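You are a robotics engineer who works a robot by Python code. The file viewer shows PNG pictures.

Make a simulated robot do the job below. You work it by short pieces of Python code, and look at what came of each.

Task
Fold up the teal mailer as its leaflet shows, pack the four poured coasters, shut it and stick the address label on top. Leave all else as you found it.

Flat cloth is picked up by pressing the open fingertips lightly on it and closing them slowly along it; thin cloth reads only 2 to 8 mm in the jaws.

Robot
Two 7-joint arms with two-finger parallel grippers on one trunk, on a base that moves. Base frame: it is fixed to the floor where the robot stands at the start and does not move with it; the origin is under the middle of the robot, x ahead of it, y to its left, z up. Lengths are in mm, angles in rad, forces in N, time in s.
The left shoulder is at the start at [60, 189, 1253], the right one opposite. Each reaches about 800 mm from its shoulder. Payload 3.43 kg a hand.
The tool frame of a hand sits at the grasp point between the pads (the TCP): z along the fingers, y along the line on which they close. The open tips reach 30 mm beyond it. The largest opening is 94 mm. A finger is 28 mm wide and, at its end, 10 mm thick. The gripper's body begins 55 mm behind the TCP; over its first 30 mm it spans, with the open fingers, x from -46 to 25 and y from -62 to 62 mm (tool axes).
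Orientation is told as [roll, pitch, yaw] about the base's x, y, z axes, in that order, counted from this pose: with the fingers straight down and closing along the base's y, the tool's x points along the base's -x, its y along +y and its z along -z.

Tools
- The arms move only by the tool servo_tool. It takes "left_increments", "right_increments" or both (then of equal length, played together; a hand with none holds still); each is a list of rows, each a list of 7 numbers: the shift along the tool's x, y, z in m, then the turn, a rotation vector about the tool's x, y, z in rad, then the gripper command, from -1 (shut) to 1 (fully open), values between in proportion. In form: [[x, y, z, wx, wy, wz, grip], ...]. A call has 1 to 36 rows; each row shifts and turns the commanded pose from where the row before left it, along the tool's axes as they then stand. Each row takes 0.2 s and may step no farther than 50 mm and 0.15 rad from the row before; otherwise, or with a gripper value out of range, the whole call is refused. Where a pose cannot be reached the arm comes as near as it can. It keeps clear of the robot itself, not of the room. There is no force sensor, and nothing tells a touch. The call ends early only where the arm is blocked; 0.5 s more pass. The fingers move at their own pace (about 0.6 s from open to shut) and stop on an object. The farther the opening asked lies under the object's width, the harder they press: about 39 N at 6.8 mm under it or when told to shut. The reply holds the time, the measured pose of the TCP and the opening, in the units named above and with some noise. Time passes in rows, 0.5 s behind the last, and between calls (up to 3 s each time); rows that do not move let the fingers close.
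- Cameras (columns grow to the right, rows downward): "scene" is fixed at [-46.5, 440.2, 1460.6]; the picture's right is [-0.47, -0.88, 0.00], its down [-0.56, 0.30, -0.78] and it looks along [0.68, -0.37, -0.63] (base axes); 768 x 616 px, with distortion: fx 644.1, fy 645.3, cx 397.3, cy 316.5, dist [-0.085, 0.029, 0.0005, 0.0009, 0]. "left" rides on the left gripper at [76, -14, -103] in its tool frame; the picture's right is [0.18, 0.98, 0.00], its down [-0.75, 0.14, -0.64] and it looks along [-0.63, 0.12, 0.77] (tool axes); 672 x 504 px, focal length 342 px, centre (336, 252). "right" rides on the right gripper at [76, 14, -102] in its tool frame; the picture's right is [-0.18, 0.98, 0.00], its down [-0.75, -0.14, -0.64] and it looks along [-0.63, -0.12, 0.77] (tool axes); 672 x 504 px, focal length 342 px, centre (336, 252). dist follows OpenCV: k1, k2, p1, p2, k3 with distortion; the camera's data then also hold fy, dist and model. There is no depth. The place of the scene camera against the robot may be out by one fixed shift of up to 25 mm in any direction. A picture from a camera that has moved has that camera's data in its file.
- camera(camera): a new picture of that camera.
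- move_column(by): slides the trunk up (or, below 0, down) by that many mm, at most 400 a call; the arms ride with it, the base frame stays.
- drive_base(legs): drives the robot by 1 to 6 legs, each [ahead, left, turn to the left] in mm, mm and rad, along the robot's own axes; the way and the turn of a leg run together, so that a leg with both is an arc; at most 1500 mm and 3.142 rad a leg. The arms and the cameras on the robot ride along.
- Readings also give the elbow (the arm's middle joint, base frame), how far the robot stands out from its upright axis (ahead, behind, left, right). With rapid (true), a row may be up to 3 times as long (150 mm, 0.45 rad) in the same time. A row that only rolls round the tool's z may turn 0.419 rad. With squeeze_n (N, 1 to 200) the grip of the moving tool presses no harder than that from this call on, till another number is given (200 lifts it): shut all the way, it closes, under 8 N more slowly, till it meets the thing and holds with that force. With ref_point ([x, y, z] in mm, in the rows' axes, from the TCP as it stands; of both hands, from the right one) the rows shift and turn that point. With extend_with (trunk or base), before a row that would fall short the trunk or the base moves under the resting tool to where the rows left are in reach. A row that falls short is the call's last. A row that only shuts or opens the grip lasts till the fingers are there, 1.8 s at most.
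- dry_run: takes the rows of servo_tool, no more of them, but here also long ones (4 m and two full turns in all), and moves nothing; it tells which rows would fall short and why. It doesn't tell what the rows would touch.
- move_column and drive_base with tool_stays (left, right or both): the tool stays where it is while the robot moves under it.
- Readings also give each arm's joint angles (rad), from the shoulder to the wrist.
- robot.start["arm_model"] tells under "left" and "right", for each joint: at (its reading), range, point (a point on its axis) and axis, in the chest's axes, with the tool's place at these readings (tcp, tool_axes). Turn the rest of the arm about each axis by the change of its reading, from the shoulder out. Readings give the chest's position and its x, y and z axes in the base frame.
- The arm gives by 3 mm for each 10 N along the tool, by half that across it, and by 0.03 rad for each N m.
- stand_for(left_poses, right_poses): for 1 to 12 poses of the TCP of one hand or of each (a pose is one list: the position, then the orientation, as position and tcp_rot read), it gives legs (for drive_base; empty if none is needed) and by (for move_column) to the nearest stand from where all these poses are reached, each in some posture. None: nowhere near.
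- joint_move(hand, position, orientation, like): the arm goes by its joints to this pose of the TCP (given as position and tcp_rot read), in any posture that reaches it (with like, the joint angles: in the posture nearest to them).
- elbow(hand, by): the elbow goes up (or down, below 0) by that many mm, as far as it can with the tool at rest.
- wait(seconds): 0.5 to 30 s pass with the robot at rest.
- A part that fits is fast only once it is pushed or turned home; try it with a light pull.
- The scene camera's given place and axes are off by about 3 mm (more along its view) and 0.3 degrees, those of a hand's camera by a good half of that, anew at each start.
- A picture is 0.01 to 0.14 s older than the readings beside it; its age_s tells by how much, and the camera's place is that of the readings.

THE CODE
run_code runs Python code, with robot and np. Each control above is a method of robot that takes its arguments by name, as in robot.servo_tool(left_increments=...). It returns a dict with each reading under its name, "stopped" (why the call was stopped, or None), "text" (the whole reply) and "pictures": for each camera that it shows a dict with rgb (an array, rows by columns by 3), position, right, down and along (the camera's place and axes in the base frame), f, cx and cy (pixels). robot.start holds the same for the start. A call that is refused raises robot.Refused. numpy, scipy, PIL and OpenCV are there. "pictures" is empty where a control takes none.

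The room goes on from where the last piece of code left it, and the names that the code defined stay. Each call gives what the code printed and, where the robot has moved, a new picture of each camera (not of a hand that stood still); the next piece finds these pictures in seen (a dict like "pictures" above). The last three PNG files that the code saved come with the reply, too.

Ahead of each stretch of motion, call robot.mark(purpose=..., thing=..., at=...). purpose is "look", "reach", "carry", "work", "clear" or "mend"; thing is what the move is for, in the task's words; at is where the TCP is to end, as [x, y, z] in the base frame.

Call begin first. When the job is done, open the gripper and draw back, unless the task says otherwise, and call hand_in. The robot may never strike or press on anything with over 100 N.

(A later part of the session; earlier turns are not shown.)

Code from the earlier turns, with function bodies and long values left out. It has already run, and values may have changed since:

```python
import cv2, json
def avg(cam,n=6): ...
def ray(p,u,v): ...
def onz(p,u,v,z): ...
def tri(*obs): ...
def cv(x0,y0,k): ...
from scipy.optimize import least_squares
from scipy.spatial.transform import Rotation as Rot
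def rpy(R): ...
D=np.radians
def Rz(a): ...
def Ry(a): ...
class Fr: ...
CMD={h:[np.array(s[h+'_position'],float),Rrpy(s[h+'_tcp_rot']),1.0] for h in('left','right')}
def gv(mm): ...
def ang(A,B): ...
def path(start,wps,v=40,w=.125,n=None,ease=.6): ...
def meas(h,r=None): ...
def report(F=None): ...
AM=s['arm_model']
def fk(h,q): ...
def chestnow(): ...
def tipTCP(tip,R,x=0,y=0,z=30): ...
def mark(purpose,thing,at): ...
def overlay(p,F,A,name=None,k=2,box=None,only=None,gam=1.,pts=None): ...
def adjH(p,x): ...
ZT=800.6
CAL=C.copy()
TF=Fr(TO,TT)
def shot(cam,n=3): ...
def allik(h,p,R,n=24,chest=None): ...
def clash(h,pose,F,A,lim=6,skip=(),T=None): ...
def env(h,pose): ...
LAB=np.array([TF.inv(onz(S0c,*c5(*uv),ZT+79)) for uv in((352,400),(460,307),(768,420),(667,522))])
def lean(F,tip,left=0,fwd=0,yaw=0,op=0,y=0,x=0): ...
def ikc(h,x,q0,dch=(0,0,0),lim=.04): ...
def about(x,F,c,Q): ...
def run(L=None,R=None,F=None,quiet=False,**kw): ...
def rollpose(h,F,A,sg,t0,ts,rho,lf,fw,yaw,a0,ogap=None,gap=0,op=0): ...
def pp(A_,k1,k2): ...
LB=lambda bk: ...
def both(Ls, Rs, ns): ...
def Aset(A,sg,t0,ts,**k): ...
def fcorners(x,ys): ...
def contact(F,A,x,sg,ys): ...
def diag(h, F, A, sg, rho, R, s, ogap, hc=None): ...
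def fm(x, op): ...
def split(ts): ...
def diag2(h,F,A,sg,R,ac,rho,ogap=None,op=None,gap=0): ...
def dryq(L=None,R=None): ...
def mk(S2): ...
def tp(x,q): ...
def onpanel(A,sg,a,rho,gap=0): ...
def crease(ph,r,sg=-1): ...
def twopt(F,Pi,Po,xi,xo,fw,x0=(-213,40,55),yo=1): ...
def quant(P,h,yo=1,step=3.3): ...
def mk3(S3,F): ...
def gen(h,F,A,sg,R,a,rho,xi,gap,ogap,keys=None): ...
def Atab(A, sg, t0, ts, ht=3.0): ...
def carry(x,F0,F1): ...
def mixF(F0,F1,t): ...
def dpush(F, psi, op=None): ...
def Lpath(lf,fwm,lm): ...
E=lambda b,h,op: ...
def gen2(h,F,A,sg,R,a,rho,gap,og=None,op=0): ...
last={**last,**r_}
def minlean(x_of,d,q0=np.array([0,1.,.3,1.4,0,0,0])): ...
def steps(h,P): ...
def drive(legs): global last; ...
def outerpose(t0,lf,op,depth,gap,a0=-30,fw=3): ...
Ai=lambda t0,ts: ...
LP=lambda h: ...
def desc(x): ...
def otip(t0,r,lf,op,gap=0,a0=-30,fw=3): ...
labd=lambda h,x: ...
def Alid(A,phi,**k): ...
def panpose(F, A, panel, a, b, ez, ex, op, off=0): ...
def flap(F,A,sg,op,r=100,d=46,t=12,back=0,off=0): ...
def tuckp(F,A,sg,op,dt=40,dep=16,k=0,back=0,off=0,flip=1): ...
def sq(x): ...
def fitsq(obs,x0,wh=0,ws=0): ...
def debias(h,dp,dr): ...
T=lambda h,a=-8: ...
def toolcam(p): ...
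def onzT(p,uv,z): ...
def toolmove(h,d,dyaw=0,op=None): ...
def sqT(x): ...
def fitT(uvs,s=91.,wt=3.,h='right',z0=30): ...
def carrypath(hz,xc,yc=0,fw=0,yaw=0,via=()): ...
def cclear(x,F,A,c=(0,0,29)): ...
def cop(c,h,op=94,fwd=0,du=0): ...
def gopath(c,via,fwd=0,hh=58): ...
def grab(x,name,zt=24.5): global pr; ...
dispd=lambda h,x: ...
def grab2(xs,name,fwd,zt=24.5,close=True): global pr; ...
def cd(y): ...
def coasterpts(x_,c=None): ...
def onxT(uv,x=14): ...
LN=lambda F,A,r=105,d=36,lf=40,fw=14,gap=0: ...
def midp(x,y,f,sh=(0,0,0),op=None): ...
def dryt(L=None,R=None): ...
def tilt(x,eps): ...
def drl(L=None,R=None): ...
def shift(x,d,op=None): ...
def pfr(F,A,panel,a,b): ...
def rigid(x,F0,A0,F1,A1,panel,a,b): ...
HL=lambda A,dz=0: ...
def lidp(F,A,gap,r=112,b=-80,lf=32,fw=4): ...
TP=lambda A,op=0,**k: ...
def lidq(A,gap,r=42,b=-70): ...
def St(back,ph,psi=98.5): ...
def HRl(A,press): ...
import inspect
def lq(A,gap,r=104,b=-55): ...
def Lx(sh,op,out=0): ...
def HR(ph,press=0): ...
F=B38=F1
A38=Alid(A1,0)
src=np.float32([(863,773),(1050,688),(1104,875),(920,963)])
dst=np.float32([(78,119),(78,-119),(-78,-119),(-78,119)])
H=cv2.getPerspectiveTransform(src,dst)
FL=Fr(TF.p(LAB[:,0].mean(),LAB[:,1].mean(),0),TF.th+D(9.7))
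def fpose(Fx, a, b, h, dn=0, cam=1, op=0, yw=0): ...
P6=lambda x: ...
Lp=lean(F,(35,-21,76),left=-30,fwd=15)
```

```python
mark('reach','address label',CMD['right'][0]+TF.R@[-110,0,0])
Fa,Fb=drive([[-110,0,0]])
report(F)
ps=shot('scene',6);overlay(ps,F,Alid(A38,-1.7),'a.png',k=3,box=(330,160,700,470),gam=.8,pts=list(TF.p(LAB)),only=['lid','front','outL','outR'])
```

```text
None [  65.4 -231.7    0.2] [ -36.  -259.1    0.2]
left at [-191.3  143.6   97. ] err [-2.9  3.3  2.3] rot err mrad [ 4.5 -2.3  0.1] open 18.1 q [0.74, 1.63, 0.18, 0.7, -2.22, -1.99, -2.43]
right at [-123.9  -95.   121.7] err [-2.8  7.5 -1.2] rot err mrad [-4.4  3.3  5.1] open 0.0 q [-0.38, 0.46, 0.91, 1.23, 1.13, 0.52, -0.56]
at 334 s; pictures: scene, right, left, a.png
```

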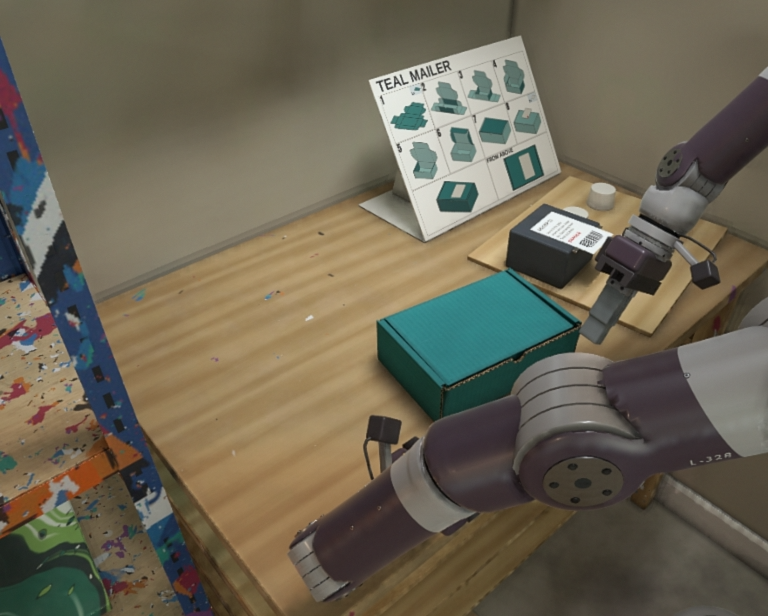

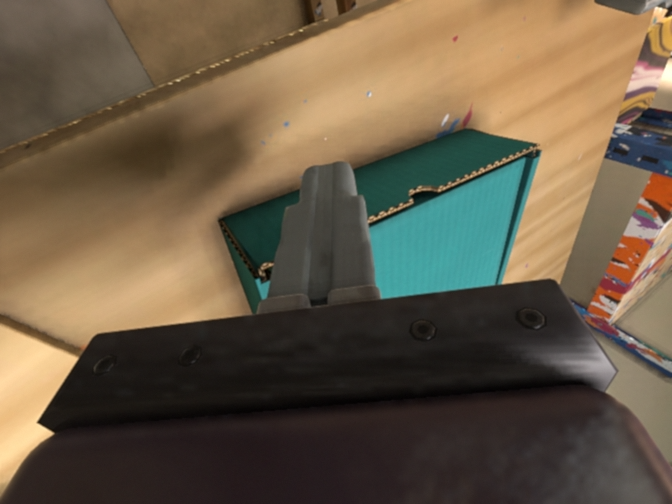

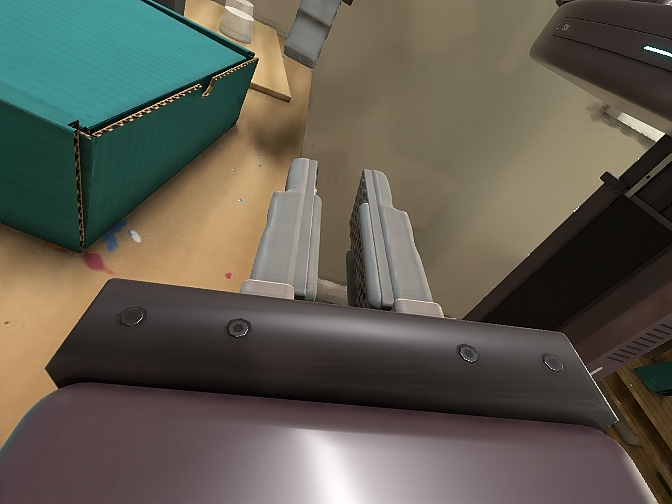

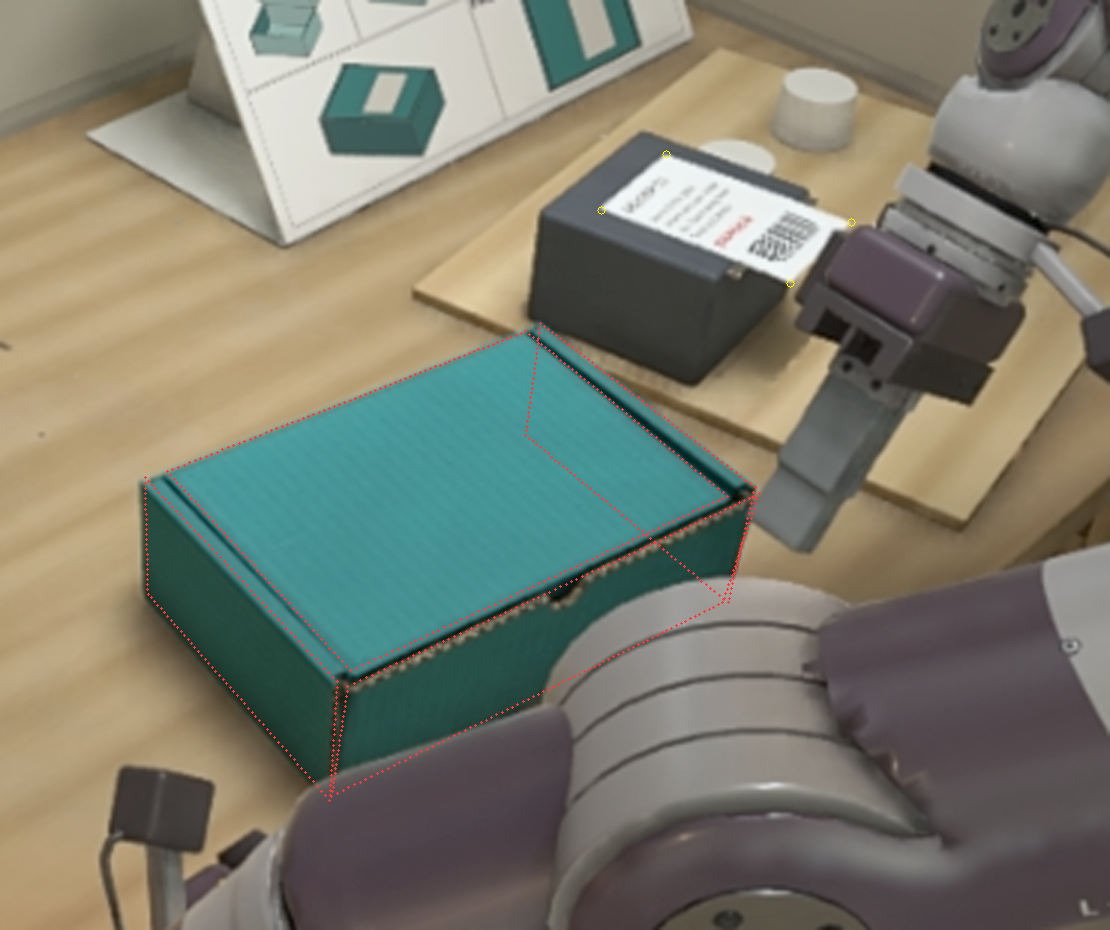

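```python
for h in CMD: CMD[h][0]=CMD[h][0]+F.R@np.array([-3.5,5.2,0])
AS=Alid({**A38,'tuck':90},-1.7)
pr=shot('right');pl=shot('left')
overlay(pr,F,AS,'b.png',k=3,box=(180,90,600,330),gam=.7,only=['lid','front','outL','outR'])
overlay(pl,F,AS,'c.png',k=3,box=(0,0,400,280),gam=.7,only=['lid','front','outL','outR'])
cp,cR=chestnow()
def wfk(h,q,g=-1.):
    p,R,_=fk(h,q);return (cp+cR@p,cR@R,g)
q0=np.array(last['right_joint angles']);print(np.array(wfk('right',q0)[0])-meas('right')[0])
pre=fpose(FL,-57.5-35,0,84,0,1,op=30)
q1,e=ikc('right',pre,[0,1.2,.6,1.3,-.2,-1.6,1.5]);print(q1.round(2),e)
for f in np.linspace(0,1,9):
    x=wfk('right',q0+(q1-q0)*f);print(TF.inv(x[0]+x[1][:,2]*30).round(0),(q0+(q1-q0)*f).round(2),clash('right',x,F,AS,lim=30),env('right',x),labd('right',x))
```

```text
[-7.1  1.7  0.2]
[ 0.   1.1  0.7  1.5 -0.2 -1.8  1.5] 0.00012597690602192098
[  35. -478.   96.] [-0.4  0.5  0.9  1.2  1.1  0.5 -0.6] [] (90, 156, 541) 166
[  69. -557.   46.] [-0.3  0.6  0.9  1.2  1.   0.2 -0.3] [('f+', 'front', 24), ('F+', 'front', 30), ('f+', 'feR', 24), ('f+', 'outR', 23), ('F+', 'outR', 29), ('F+', 'rollR', 29)] (40, 100, 589) 110
[ 100. -629.   17.] [-0.3  0.6  0.9  1.3  0.8 -0.1 -0. ] [] (10, 62, 629) 73
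[ 128. -686.    7.] [-0.2  0.7  0.8  1.3  0.6 -0.3  0.2] [] (-2, 27, 663) 52
[ 152. -723.   10.] [-0.2  0.8  0.8  1.3  0.5 -0.6  0.5] [] (-2, 12, 674) 43
[ 168. -740.   21.] [-0.1  0.9  0.8  1.4  0.3 -0.9  0.8] [] (6, 2, 681) 34
[ 173. -742.   37.] [-0.1  1.   0.8  1.4  0.1 -1.2  1. ] [] (13, -3, 684) 27
[ 165. -732.   58.] [-0.   1.1  0.8  1.4 -0.1 -1.5  1.3] [] (15, 7, 691) 15
[ 142. -721.   84.] [ 0.   1.1  0.7  1.5 -0.2 -1.8  1.5] [] (25, 15, 711) 35
at 334 s; pictures: b.png, c.png
```

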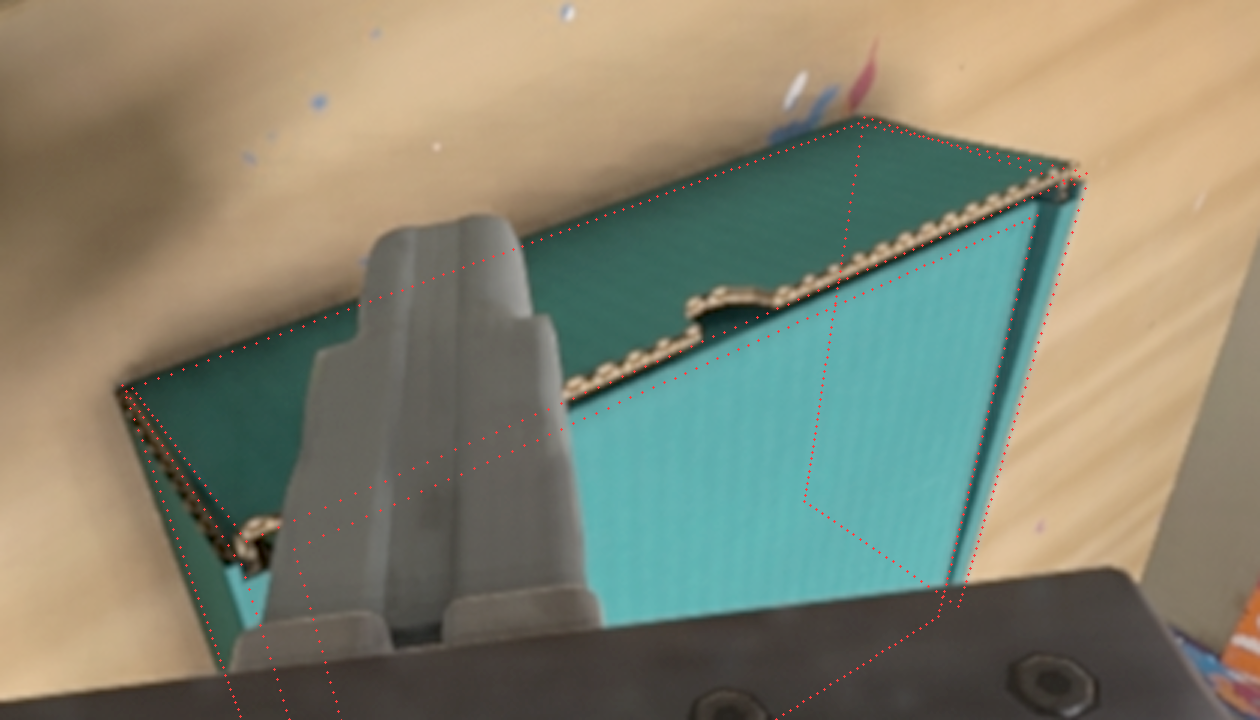

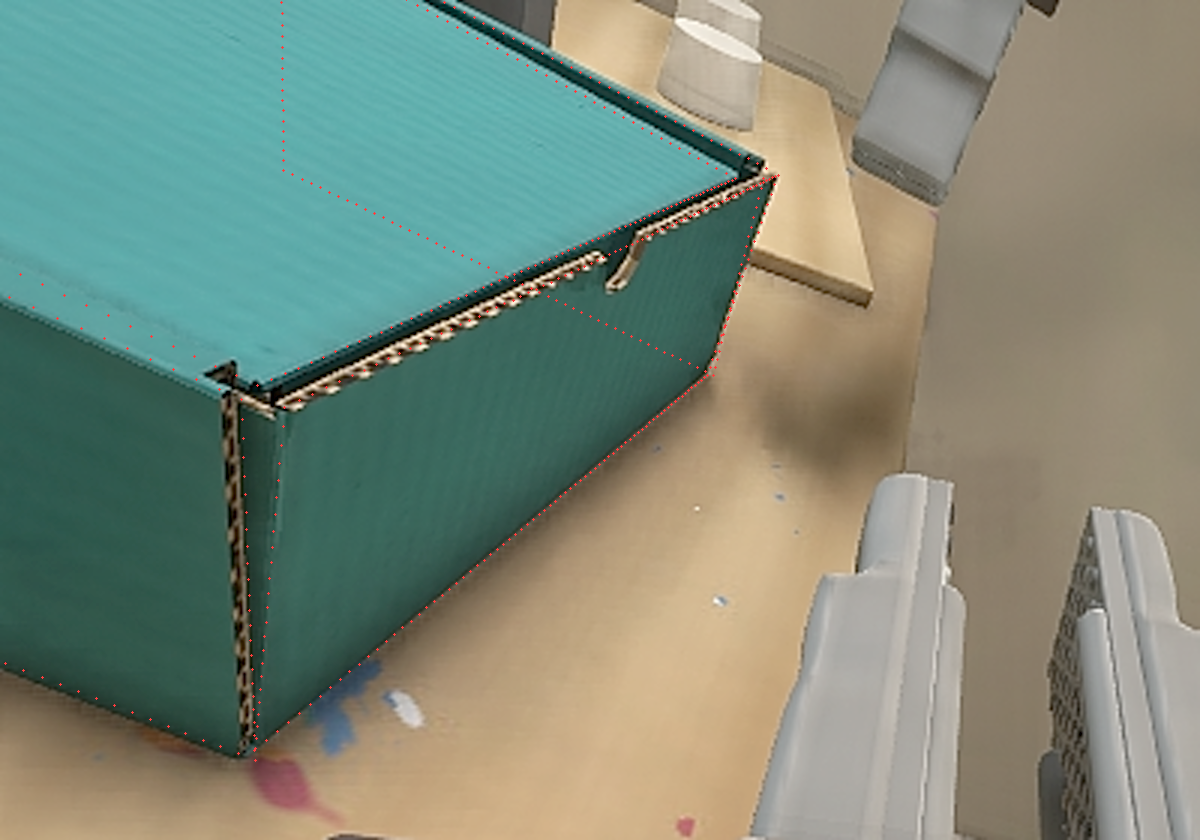

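```python
from scipy.interpolate import PchipInterpolator
xR=tuple(CMD['right'])
dchest=xR[0]-wfk('right',q0)[0];dR=xR[1]@wfk('right',q0)[1].T;print(dchest,Rot.from_matrix(dR).as_rotvec()*1000)
def planar(tip,pitch,roll,qg):
    def un(x): return np.r_[x[:4],0,x[4],roll]
    def f(x):
        p,R,_=wfk('right',un(x));z=R[:,2]
        return np.r_[p+dchest+z*30-TF.p(*tip),300*(np.arctan2(z@TF.R[:,0]/np.cos(x[0]),-z[2])-D(pitch)),.5*(x-np.r_[qg[:4],qg[5]])]
    return un(least_squares(f,np.r_[qg[:4],qg[5]]).x)
qa=planar((40,-590,108),2,.75,q0);qb=planar((66,-655,112),24,.9,qa);qc=planar((100,-705,104),58,1.12,qb)
pre=fpose(FL,-57.5-35,0,81,0,1,op=26)
q1,e=ikc('right',(pre[0]-dchest,pre[1]),qc);print(np.round([q0,qa,qb,qc,q1],2).tolist())
np.set_printoptions(precision=2)
def jpath(Q,eps=0):
    X=[wfk('right',q) for q in Q];t=np.r_[0,np.cumsum([max(np.linalg.norm(b[0]-a[0])/42,ang(a[1],b[1])/.13) for a,b in zip(X,X[1:])])]
    S=PchipInterpolator(t,np.array(Q));tt=np.linspace(0,t[-1],300);X=[wfk('right',S(x)) for x in tt]
    s=np.r_[0,np.cumsum([max(np.linalg.norm(b[0]-a[0])/44,ang(a[1],b[1])/.135) for a,b in zip(X,X[1:])])]
    m=int(np.ceil(s[-1]+1.4));wt=np.ones(m);wt[0]=wt[-1]=.4;wt[1]=wt[-2]=.8;out=[]
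    for k in np.cumsum(wt)/wt.sum():
        x=np.interp(k*s[-1],s,tt);p,R,_=wfk('right',S(x));w=np.interp(x,t,[0,1,1,1,0]);w0=np.interp(x,t,[1,0,0,0,0])
        R=Rot.from_rotvec(Rot.from_matrix(dR).as_rotvec()*w0).as_matrix()@R
        ax=TF.R@Rz(-S(x)[0])@[1,0,0];Qe=Rot.from_rotvec(ax*D(eps*w)).as_matrix();tpt=p+dchest+R[:,2]*30
        out.append((tipTCP(tpt,Qe@R),Qe@R,gv(26*np.clip((k-.2)/.5,0,1))))
    out[-1]=pre
    return quant(out,'right',yo=0)
for eps in(0,-.6,.6,-1.2,1.2):
    P=jpath([q0,qa,qb,qc,q1],eps);print(eps,len(P),steps('right',P),drl(None,P)[:200])
P=jpath([q0,qa,qb,qc,q1],0)
for x in P: print(TF.inv(x[0]+x[1][:,2]*30).round(0),clash('right',x,F,AS,lim=30),env('right',x),labd('right',x))
```

```text
[ 6.5 -4.1  1. ] [ 8.7  4.8 -4.6]
[[-0.38, 0.46, 0.91, 1.23, 1.13, 0.52, -0.56], [-0.4, 0.4, 0.86, 1.23, 0.0, 0.62, 0.75], [-0.24, 0.12, 1.09, 1.47, 0.0, 0.05, 0.9], [-0.11, 0.13, 1.46, 1.4, 0.0, -0.86, 1.12], [0.02, 0.84, 1.42, 0.86, -0.19, -1.54, 1.57]]
0 21 (np.float64(25.9), np.float64(0.135)) every row is in reach
-0.6 21 (np.float64(25.9), np.float64(0.137)) every row is in reach
0.6 21 (np.float64(25.9), np.float64(0.135)) every row is in reach
-1.2 21 (np.float64(26.0), np.float64(0.139)) every row is in reach
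1.2 21 (np.float64(25.9), np.float64(0.135)) right hand would fall short: row 12, 13, 14, 16, 19, 20, 21 (row 12: joint 3, 5 at its end (1 is at the shoulder); short by 6.0 mm and 0.052 rad; another posture of the arm reaches the last pose; with
[  34. -488.   96.] [] (91, 152, 549) 162
[  23. -502.   94.] [] (88, 154, 556) 164
[  17. -525.   91.] [] (86, 153, 567) 163
[  19. -551.   91.] [] (88, 147, 580) 157
[  28. -576.   96.] [] (94, 144, 592) 153
[  40. -590.  109.] [] (107, 131, 599) 142
[  48. -603.  118.] [] (115, 122, 614) 132
[  54. -624.  120.] [] (114, 110, 635) 120
[  60. -644.  117.] [] (110, 97, 655) 107
[  69. -659.  107.] [] (97, 81, 670) 91
[  73. -672.   90.] [] (77, 71, 684) 81
[  73. -684.   77.] [] (61, 70, 693) 79
[  76. -693.   76.] [] (58, 68, 698) 79
[  87. -701.   88.] [] (67, 64, 699) 76
[ 106. -707.  111.] [] (87, 61, 695) 74
[ 124. -713.  130.] [] (105, 53, 692) 67
[ 139. -717.  137.] [] (102, 43, 691) 56
[ 148. -720.  130.] [] (86, 30, 693) 43
[ 150. -721.  111.] [] (59, 13, 699) 30
[ 146. -721.   91.] [] (35, 12, 707) 31
[ 142. -721.   81.] [] (23, 19, 711) 36
at 334 s; pictures: scene
```

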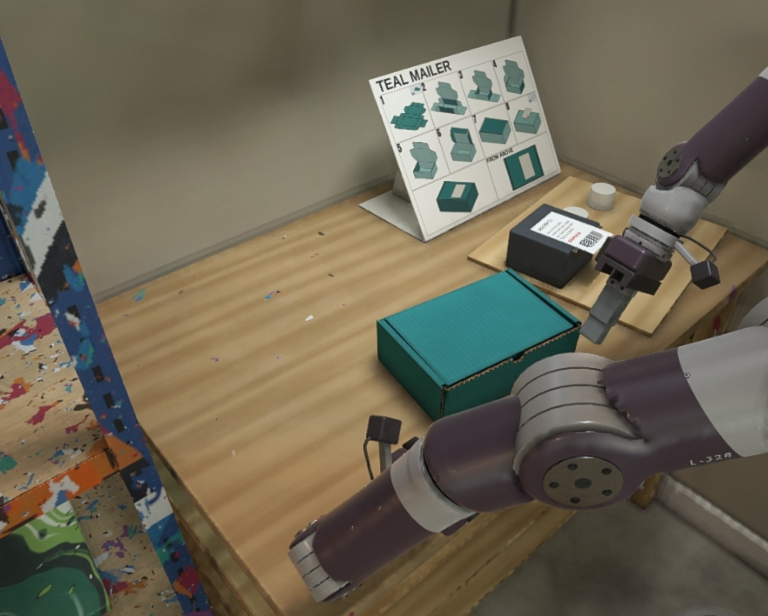

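```python
def keys(eps):
    K=[];q=q0
    for tip,pt,ro,w in(((38,-570,104),4,.72,1),((50,-618,106),18,.85,1),((68,-660,104),34,.98,1),((90,-694,98),52,1.12,1),((114,-713,90),72,1.27,.4)):
        q=planar(tip,pt,ro,q);p,R,_=wfk('right',q);ax=TF.R@Rz(-q[0])@[1,0,0];R=Rot.from_rotvec(ax*D(eps*w)).as_matrix()@R
        if w<1: R=Rot.from_rotvec([0,0,D(3)]).as_matrix()@R
        K.append((tipTCP(TF.p(*tip),R),R,gv(26*min(1,pt/52))))
    return K+[pre]
for eps in(-.4,-1.2,.4):
    P=quant(path(xR,keys(eps),v=42,w=.135),'right',yo=0);print(eps,len(P),steps('right',P),drl(None,P)[:250])
P=quant(path(xR,keys(-.4),v=42,w=.135),'right',yo=0)
for x in P: print(TF.inv(x[0]+x[1][:,2]*30).round(0),round((x[2]+1)*47),clash('right',x,F,AS,lim=30),env('right',x),labd('right',x),dispd('right',x))
```

```text
-0.4 20 (np.float64(20.2), np.float64(0.134)) every row is in reach
-1.2 20 (np.float64(20.4), np.float64(0.134)) right hand would fall short: row 11, 12, 13 (row 11: joint 3 at its end (1 is at the shoulder); short by 15.0 mm and 0.14 rad; another posture of the arm reaches the last pose; with extend_with the robot looks for a place from which the rows are in r
0.4 20 (np.float64(19.9), np.float64(0.133)) right hand would fall short: row 12, 13, 17, 18, 19 (row 12: joint 3, 5 at its end (1 is at the shoulder); short by 12.0 mm and 0.14 rad; another posture of the arm reaches the last pose; with extend_with the robot looks for a place from which the ro
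[  40. -491.   98.] 0 [] (92, 150, 549) 160 170
[  39. -507.  100.] 0 [] (95, 152, 555) 162 173
[  39. -527.  102.] 0 [] (98, 155, 563) 165 174
[  38. -548.  103.] 0 [] (101, 157, 572) 165 174
[  38. -570.  104.] 0 [] (102, 144, 581) 154 166
[  42. -588.  105.] 5 [] (101, 130, 606) 141 157
[  47. -607.  105.] 5 [] (100, 118, 625) 129 146
[  52. -625.  106.] 10 [] (99, 107, 643) 118 135
[  59. -641.  106.] 10 [] (96, 96, 659) 106 127
[  66. -656.  104.] 16 [] (92, 85, 674) 95 119
[  73. -669.  103.] 16 [] (88, 78, 683) 87 115
[  81. -682.  101.] 22 [] (82, 72, 689) 81 110
[  89. -693.   98.] 22 [] (78, 66, 691) 77 107
[  97. -701.   96.] 26 [] (73, 60, 697) 72 102
[ 106. -708.   93.] 26 [] (68, 54, 702) 67 98
[ 114. -713.   90.] 26 [] (58, 45, 704) 61 92
[ 123. -716.   87.] 26 [] (46, 36, 706) 54 85
[ 132. -718.   84.] 26 [] (36, 28, 709) 47 78
[ 139. -720.   82.] 26 [] (27, 22, 710) 40 72
[ 142. -721.   81.] 26 [] (23, 19, 711) 36 68
at 334 s; pictures: scene
```

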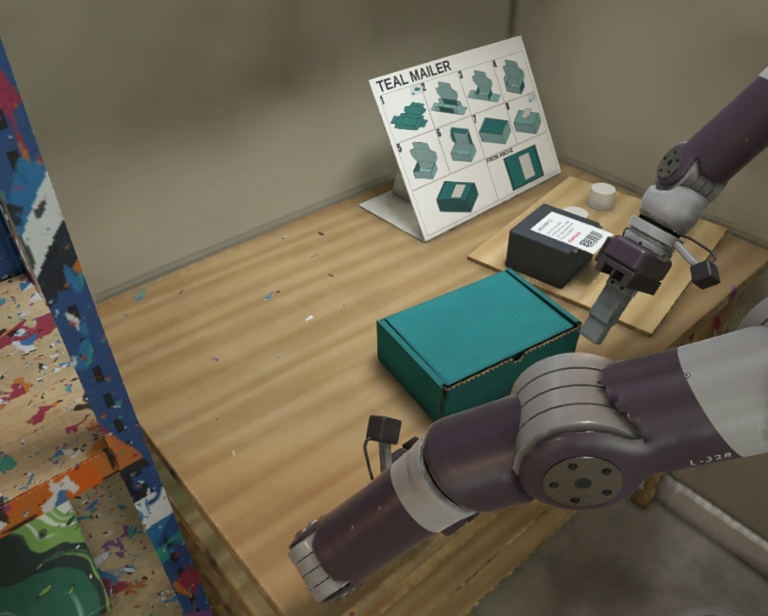

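```python
mark('reach','address label',pre[0])
run(R=P,F=FL)
pr=shot('right',4);ps=shot('scene',4)
LP=list(TF.p(LAB))
overlay(pr,F,None,'b.png',k=2,gam=.8,pts=LP);overlay(ps,F,None,'a.png',k=5,box=(480,170,720,350),gam=.8,pts=LP)
```

```text
left at [-143.33  485.57   97.3 ] err [-0.5  -1.77  2.63] rot err mrad [ 3.3  -4.55  0.11] open 18.1 q [0.74, 1.63, 0.18, 0.7, -2.22, -1.99, -2.43]
right at [-122.6     1.49   82.3 ] err [-0.1   1.49  1.3 ] rot err mrad [-5.01  5.79  3.08] open 25.8 q [0.02, 0.98, 1.07, 1.21, -0.19, -1.68, 1.53]
at 338 s; pictures: scene, right, b.png, a.png
```

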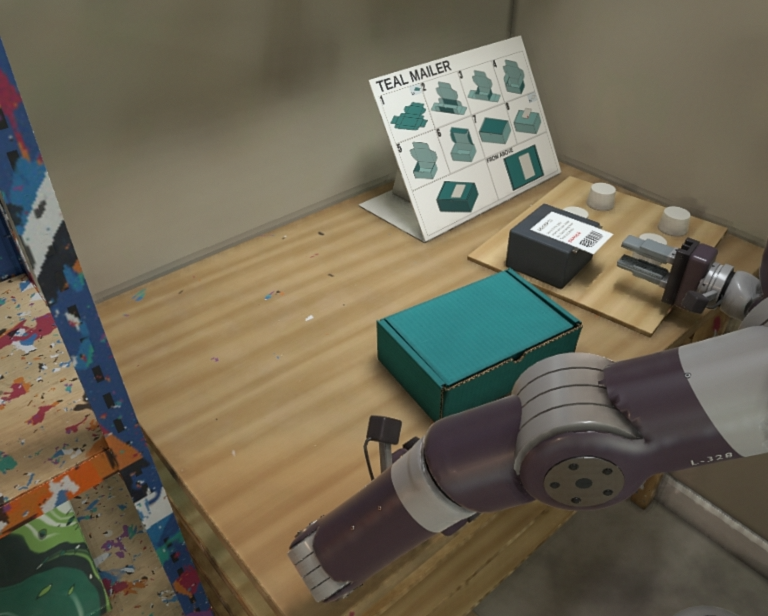

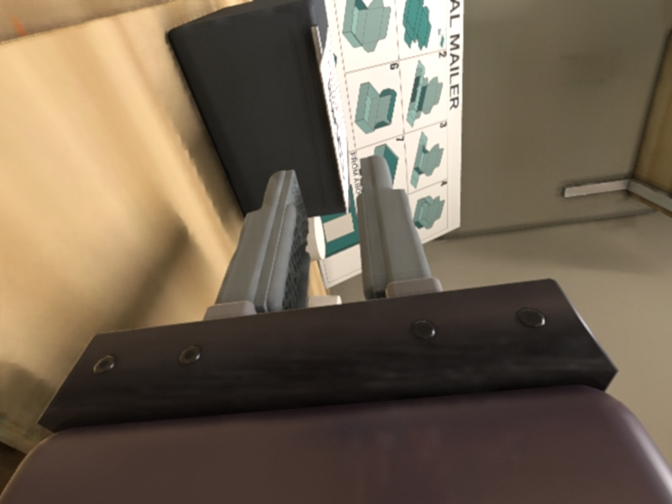

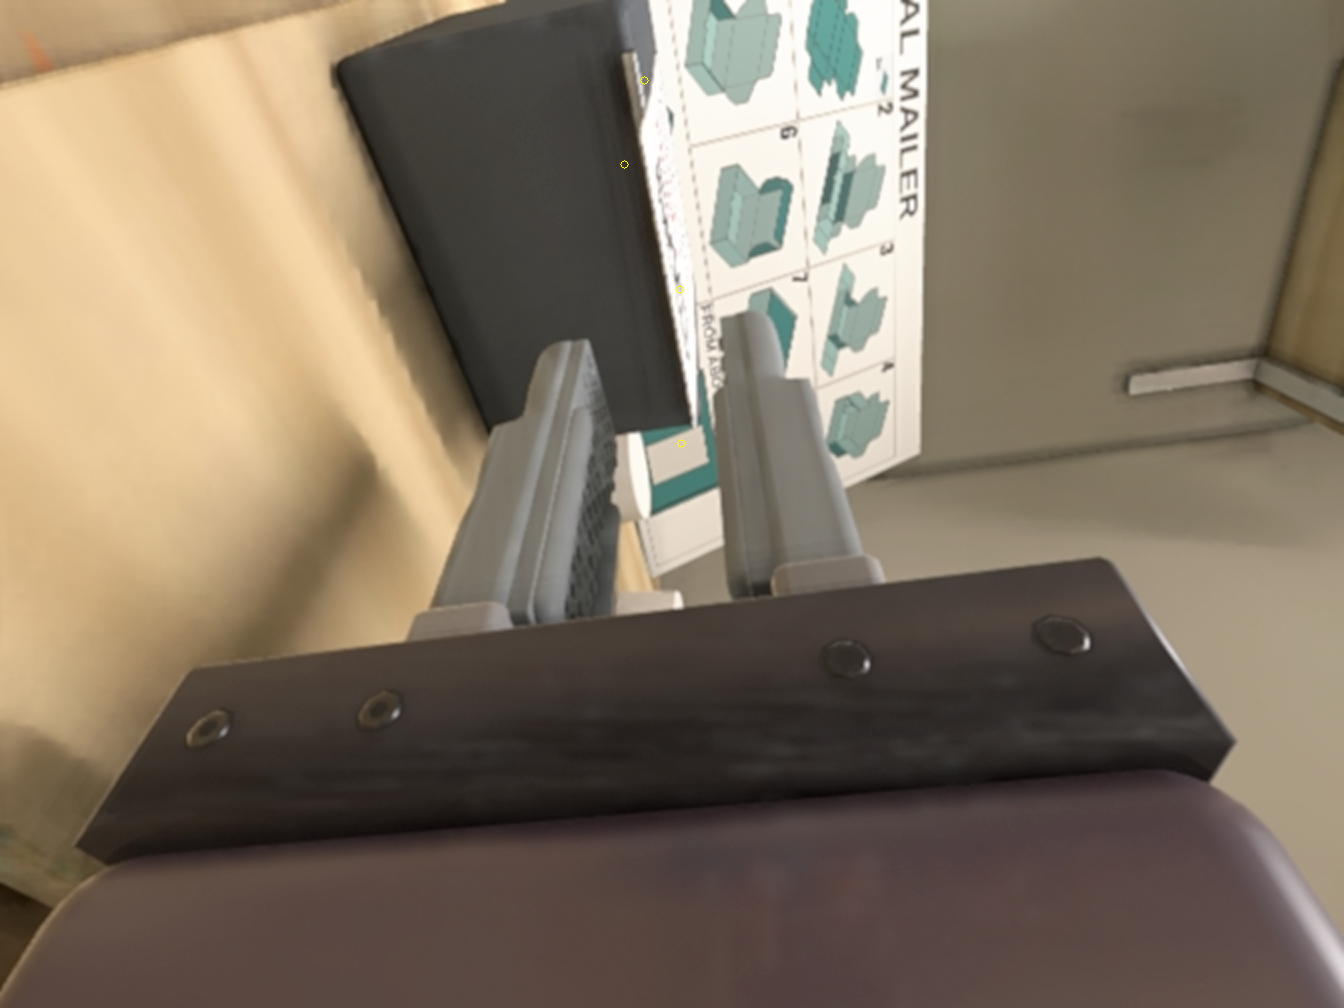

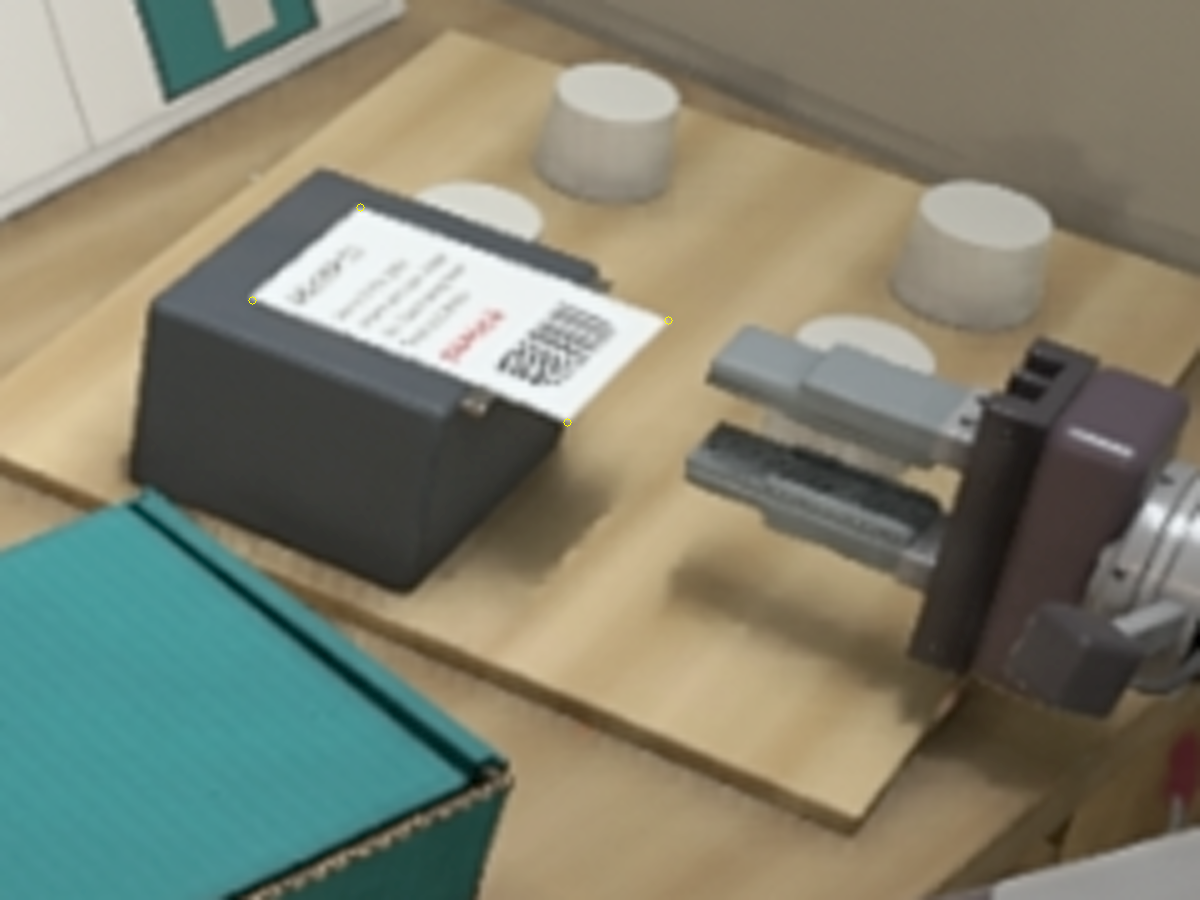

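```python
overlay(pr,F,None,'b.png',k=8,box=(290,0,380,130),gam=1.3,pts=LP);overlay(pr,F,None,'c.png',k=8,box=(290,110,380,240),gam=1.3,pts=LP)
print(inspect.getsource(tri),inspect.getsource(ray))
print(FL.inv(np.array(pr['position'])))
```

```text
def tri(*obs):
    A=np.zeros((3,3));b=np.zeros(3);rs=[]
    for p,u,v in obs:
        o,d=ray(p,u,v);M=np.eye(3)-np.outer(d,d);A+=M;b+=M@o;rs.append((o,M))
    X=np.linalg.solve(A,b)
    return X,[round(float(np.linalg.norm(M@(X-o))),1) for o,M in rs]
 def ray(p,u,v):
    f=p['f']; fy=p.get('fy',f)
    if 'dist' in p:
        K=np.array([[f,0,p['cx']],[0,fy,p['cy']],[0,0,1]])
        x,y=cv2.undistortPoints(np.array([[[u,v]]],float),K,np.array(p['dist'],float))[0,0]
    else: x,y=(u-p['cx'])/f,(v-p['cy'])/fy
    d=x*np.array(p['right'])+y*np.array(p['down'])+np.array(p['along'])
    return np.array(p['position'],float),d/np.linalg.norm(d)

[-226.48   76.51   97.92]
at 338 s; pictures: b.png, c.png
```

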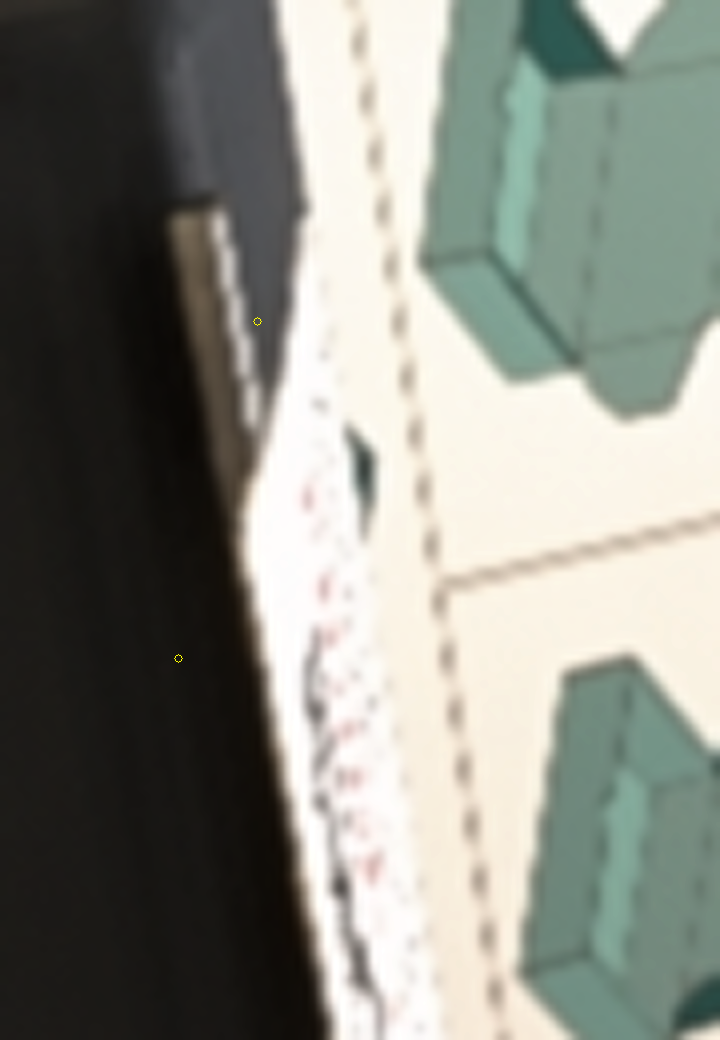

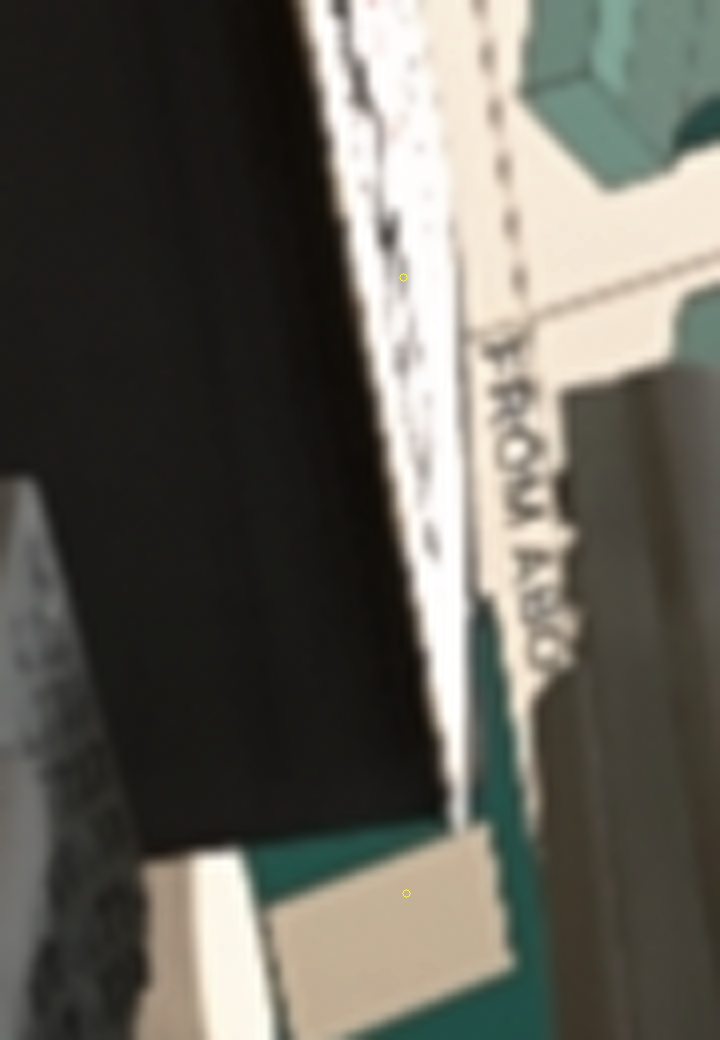

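```python
cs=cv(480,170,5);cb=cv(290,0,8);cc=cv(290,110,8)
sc=[cs(252,300),cs(361,208),cs(668,320),cs(568,422)]
for nm,s,r_ in(('near left',sc[3],cb(240,520)),('near right',sc[2],cc(458,835)),('far left',sc[0],cb(306,215)),('bar left',cs(481,410),cb(190,212))):
    X,e=tri((ps,*s),(pr,*r_));print(nm,FL.inv(X),e)
for z in(82,84,86): print(z,[FL.inv(onz(ps,*s,ZT+z)).round(1).tolist() for s in sc])
# check of the two cameras on the fingertips
p,R=meas('right')
tips=[p+R@[sx*14,y,30] for sx in(-1,1) for y in(-23,-13,13,23)]
overlay(ps,F,None,'a.png',k=10,box=(570,210,680,290),gam=.8,pts=tips)
overlay(pr,F,None,'b.png',k=6,box=(240,130,420,260),gam=.8,pts=tips)
print([FL.inv(onz(pr,*u,ZT+z)).round(1) for u in(cb(240,520),cc(458,835)) for z in(82,84)])
```

```text
near left [-60.91  46.    83.91] [0.2, 0.2]
near right [-59.42 -32.92  83.45] [0.5, 0.5]
far left [52.77 47.04 84.56] [0.4, 0.4]
bar left [-36.15  57.27  82.84] [0.5, 0.5]
82 [[54.4, 43.9, 82.0], [55.9, -33.9, 82.0], [-58.7, -34.4, 82.0], [-60.0, 43.5, 82.0]]
84 [[52.9, 46.9, 84.0], [54.4, -30.6, 84.0], [-59.8, -31.1, 84.0], [-61.0, 46.5, 84.0]]
86 [[51.5, 50.0, 86.0], [53.0, -27.3, 86.0], [-60.8, -27.8, 86.0], [-62.1, 49.5, 86.0]]
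[array([-36. ,  41.3,  82. ]), array([-59.9,  45.7,  84. ]), array([-37.5, -47.7,  82. ]), array([-61.3, -32.1,  84. ])]
at 338 s; pictures: a.png, b.png
```

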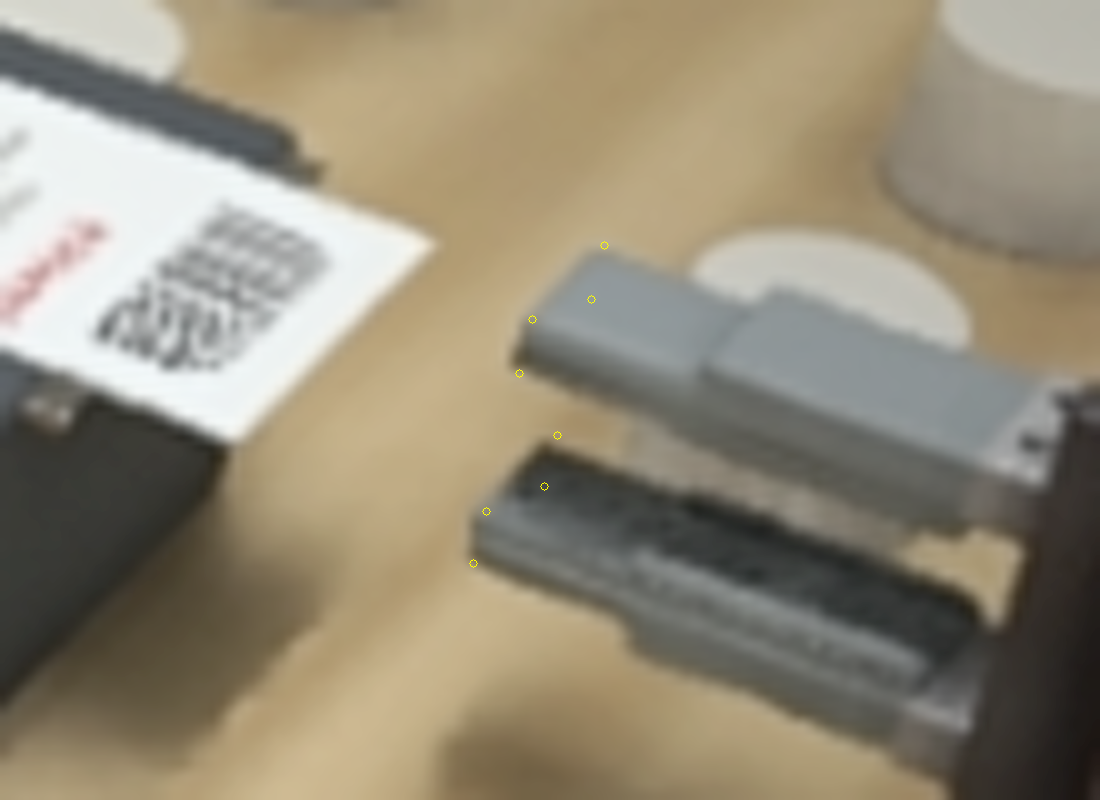

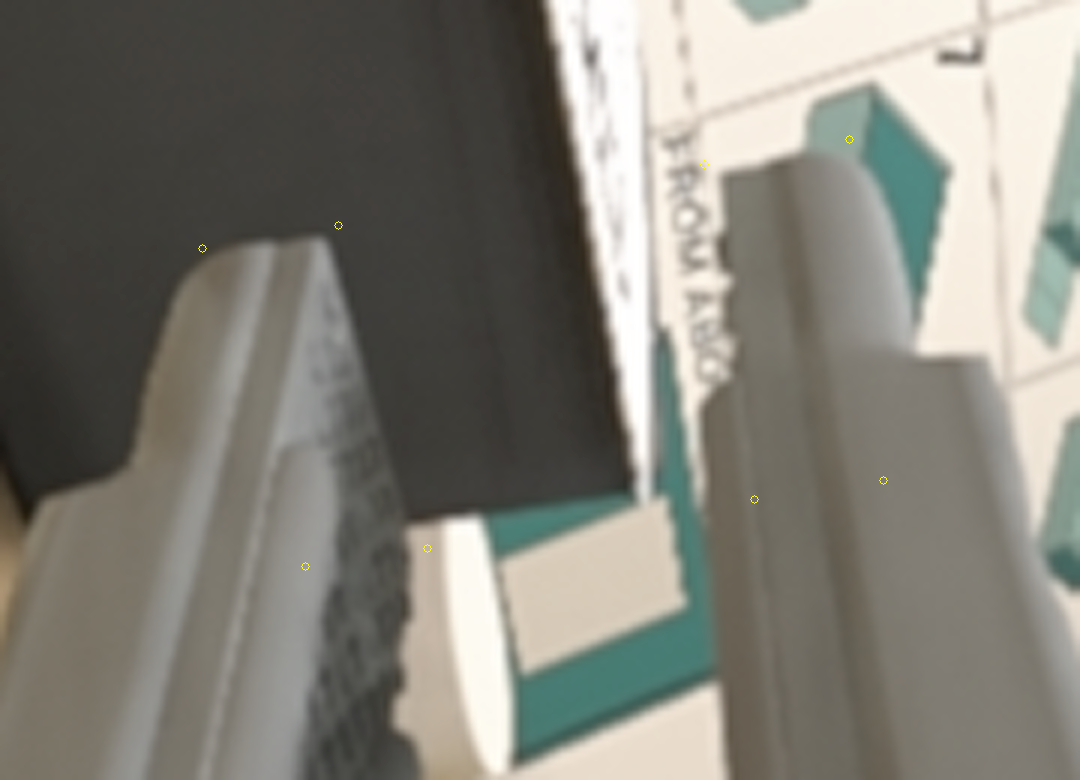

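```python
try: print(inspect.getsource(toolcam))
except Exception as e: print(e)
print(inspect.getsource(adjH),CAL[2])
raw=avg('right',1);p,R=meas('right');print('cam raw in tool',R.T@(np.array(raw['position'])-p),'cal',R.T@(np.array(pr['position'])-p))
Lh=83.7-(FL.inv(p)[2]-FL.inv(CMD['right'][0])[2]);print('label h in command terms',Lh)
```

```text
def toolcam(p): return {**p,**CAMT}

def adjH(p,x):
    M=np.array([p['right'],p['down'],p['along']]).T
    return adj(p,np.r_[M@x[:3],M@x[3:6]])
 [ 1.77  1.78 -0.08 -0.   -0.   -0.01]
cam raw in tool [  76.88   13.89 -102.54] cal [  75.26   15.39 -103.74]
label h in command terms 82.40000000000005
at 338 s; pictures: none, as the robot has not moved
```

```python
xR=tuple(CMD['right'])
g1=fpose(FL,-60.2-8,5.6,82.5,0,1,op=22,yw=.3);g2=fpose(FL,-60.2+15,5.6,82.5,0,1,op=14,yw=.3)
P=quant(path(xR,[g1,g2],v=14),'right',yo=0);P+=[(g2[0],g2[1],gv(7)),(g2[0],g2[1],-1.)]
print([round((x[2]+1)*47) for x in P],drl(None,P))
mark('reach','address label',g2[0])
run(R=P,F=FL)
pr=shot('right',4);ps=shot('scene',4)
LP=[FL.p(a,b,83.8) for a,b in((52.9,46.9),(54.4,-30.6),(-59.8,-31.1),(-61,46.5))]
overlay(pr,F,None,'b.png',k=3,box=(180,0,500,330),gam=1,pts=LP);overlay(ps,F,None,'a.png',k=6,box=(490,180,680,320),gam=.8,pts=LP)
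```

```text
[26, 26, 20, 16, 16, 7, 0] every row is in reach
left at [-143.93  484.63   97.1 ] err [-1.11 -2.71  2.43] rot err mrad [ 3.07 -4.51 -0.86] open 18.1 q [0.74, 1.63, 0.18, 0.7, -2.22, -1.99, -2.43]
right at [-73.72   7.11  84.5 ] err [1.48 1.67 2.  ] rot err mrad [-1.99 -2.21  0.86] open 0.0 q [-0.03, 1.04, 0.97, 1.12, -0.15, -1.55, 1.56]
at 340 s; pictures: scene, right, b.png, a.png
```

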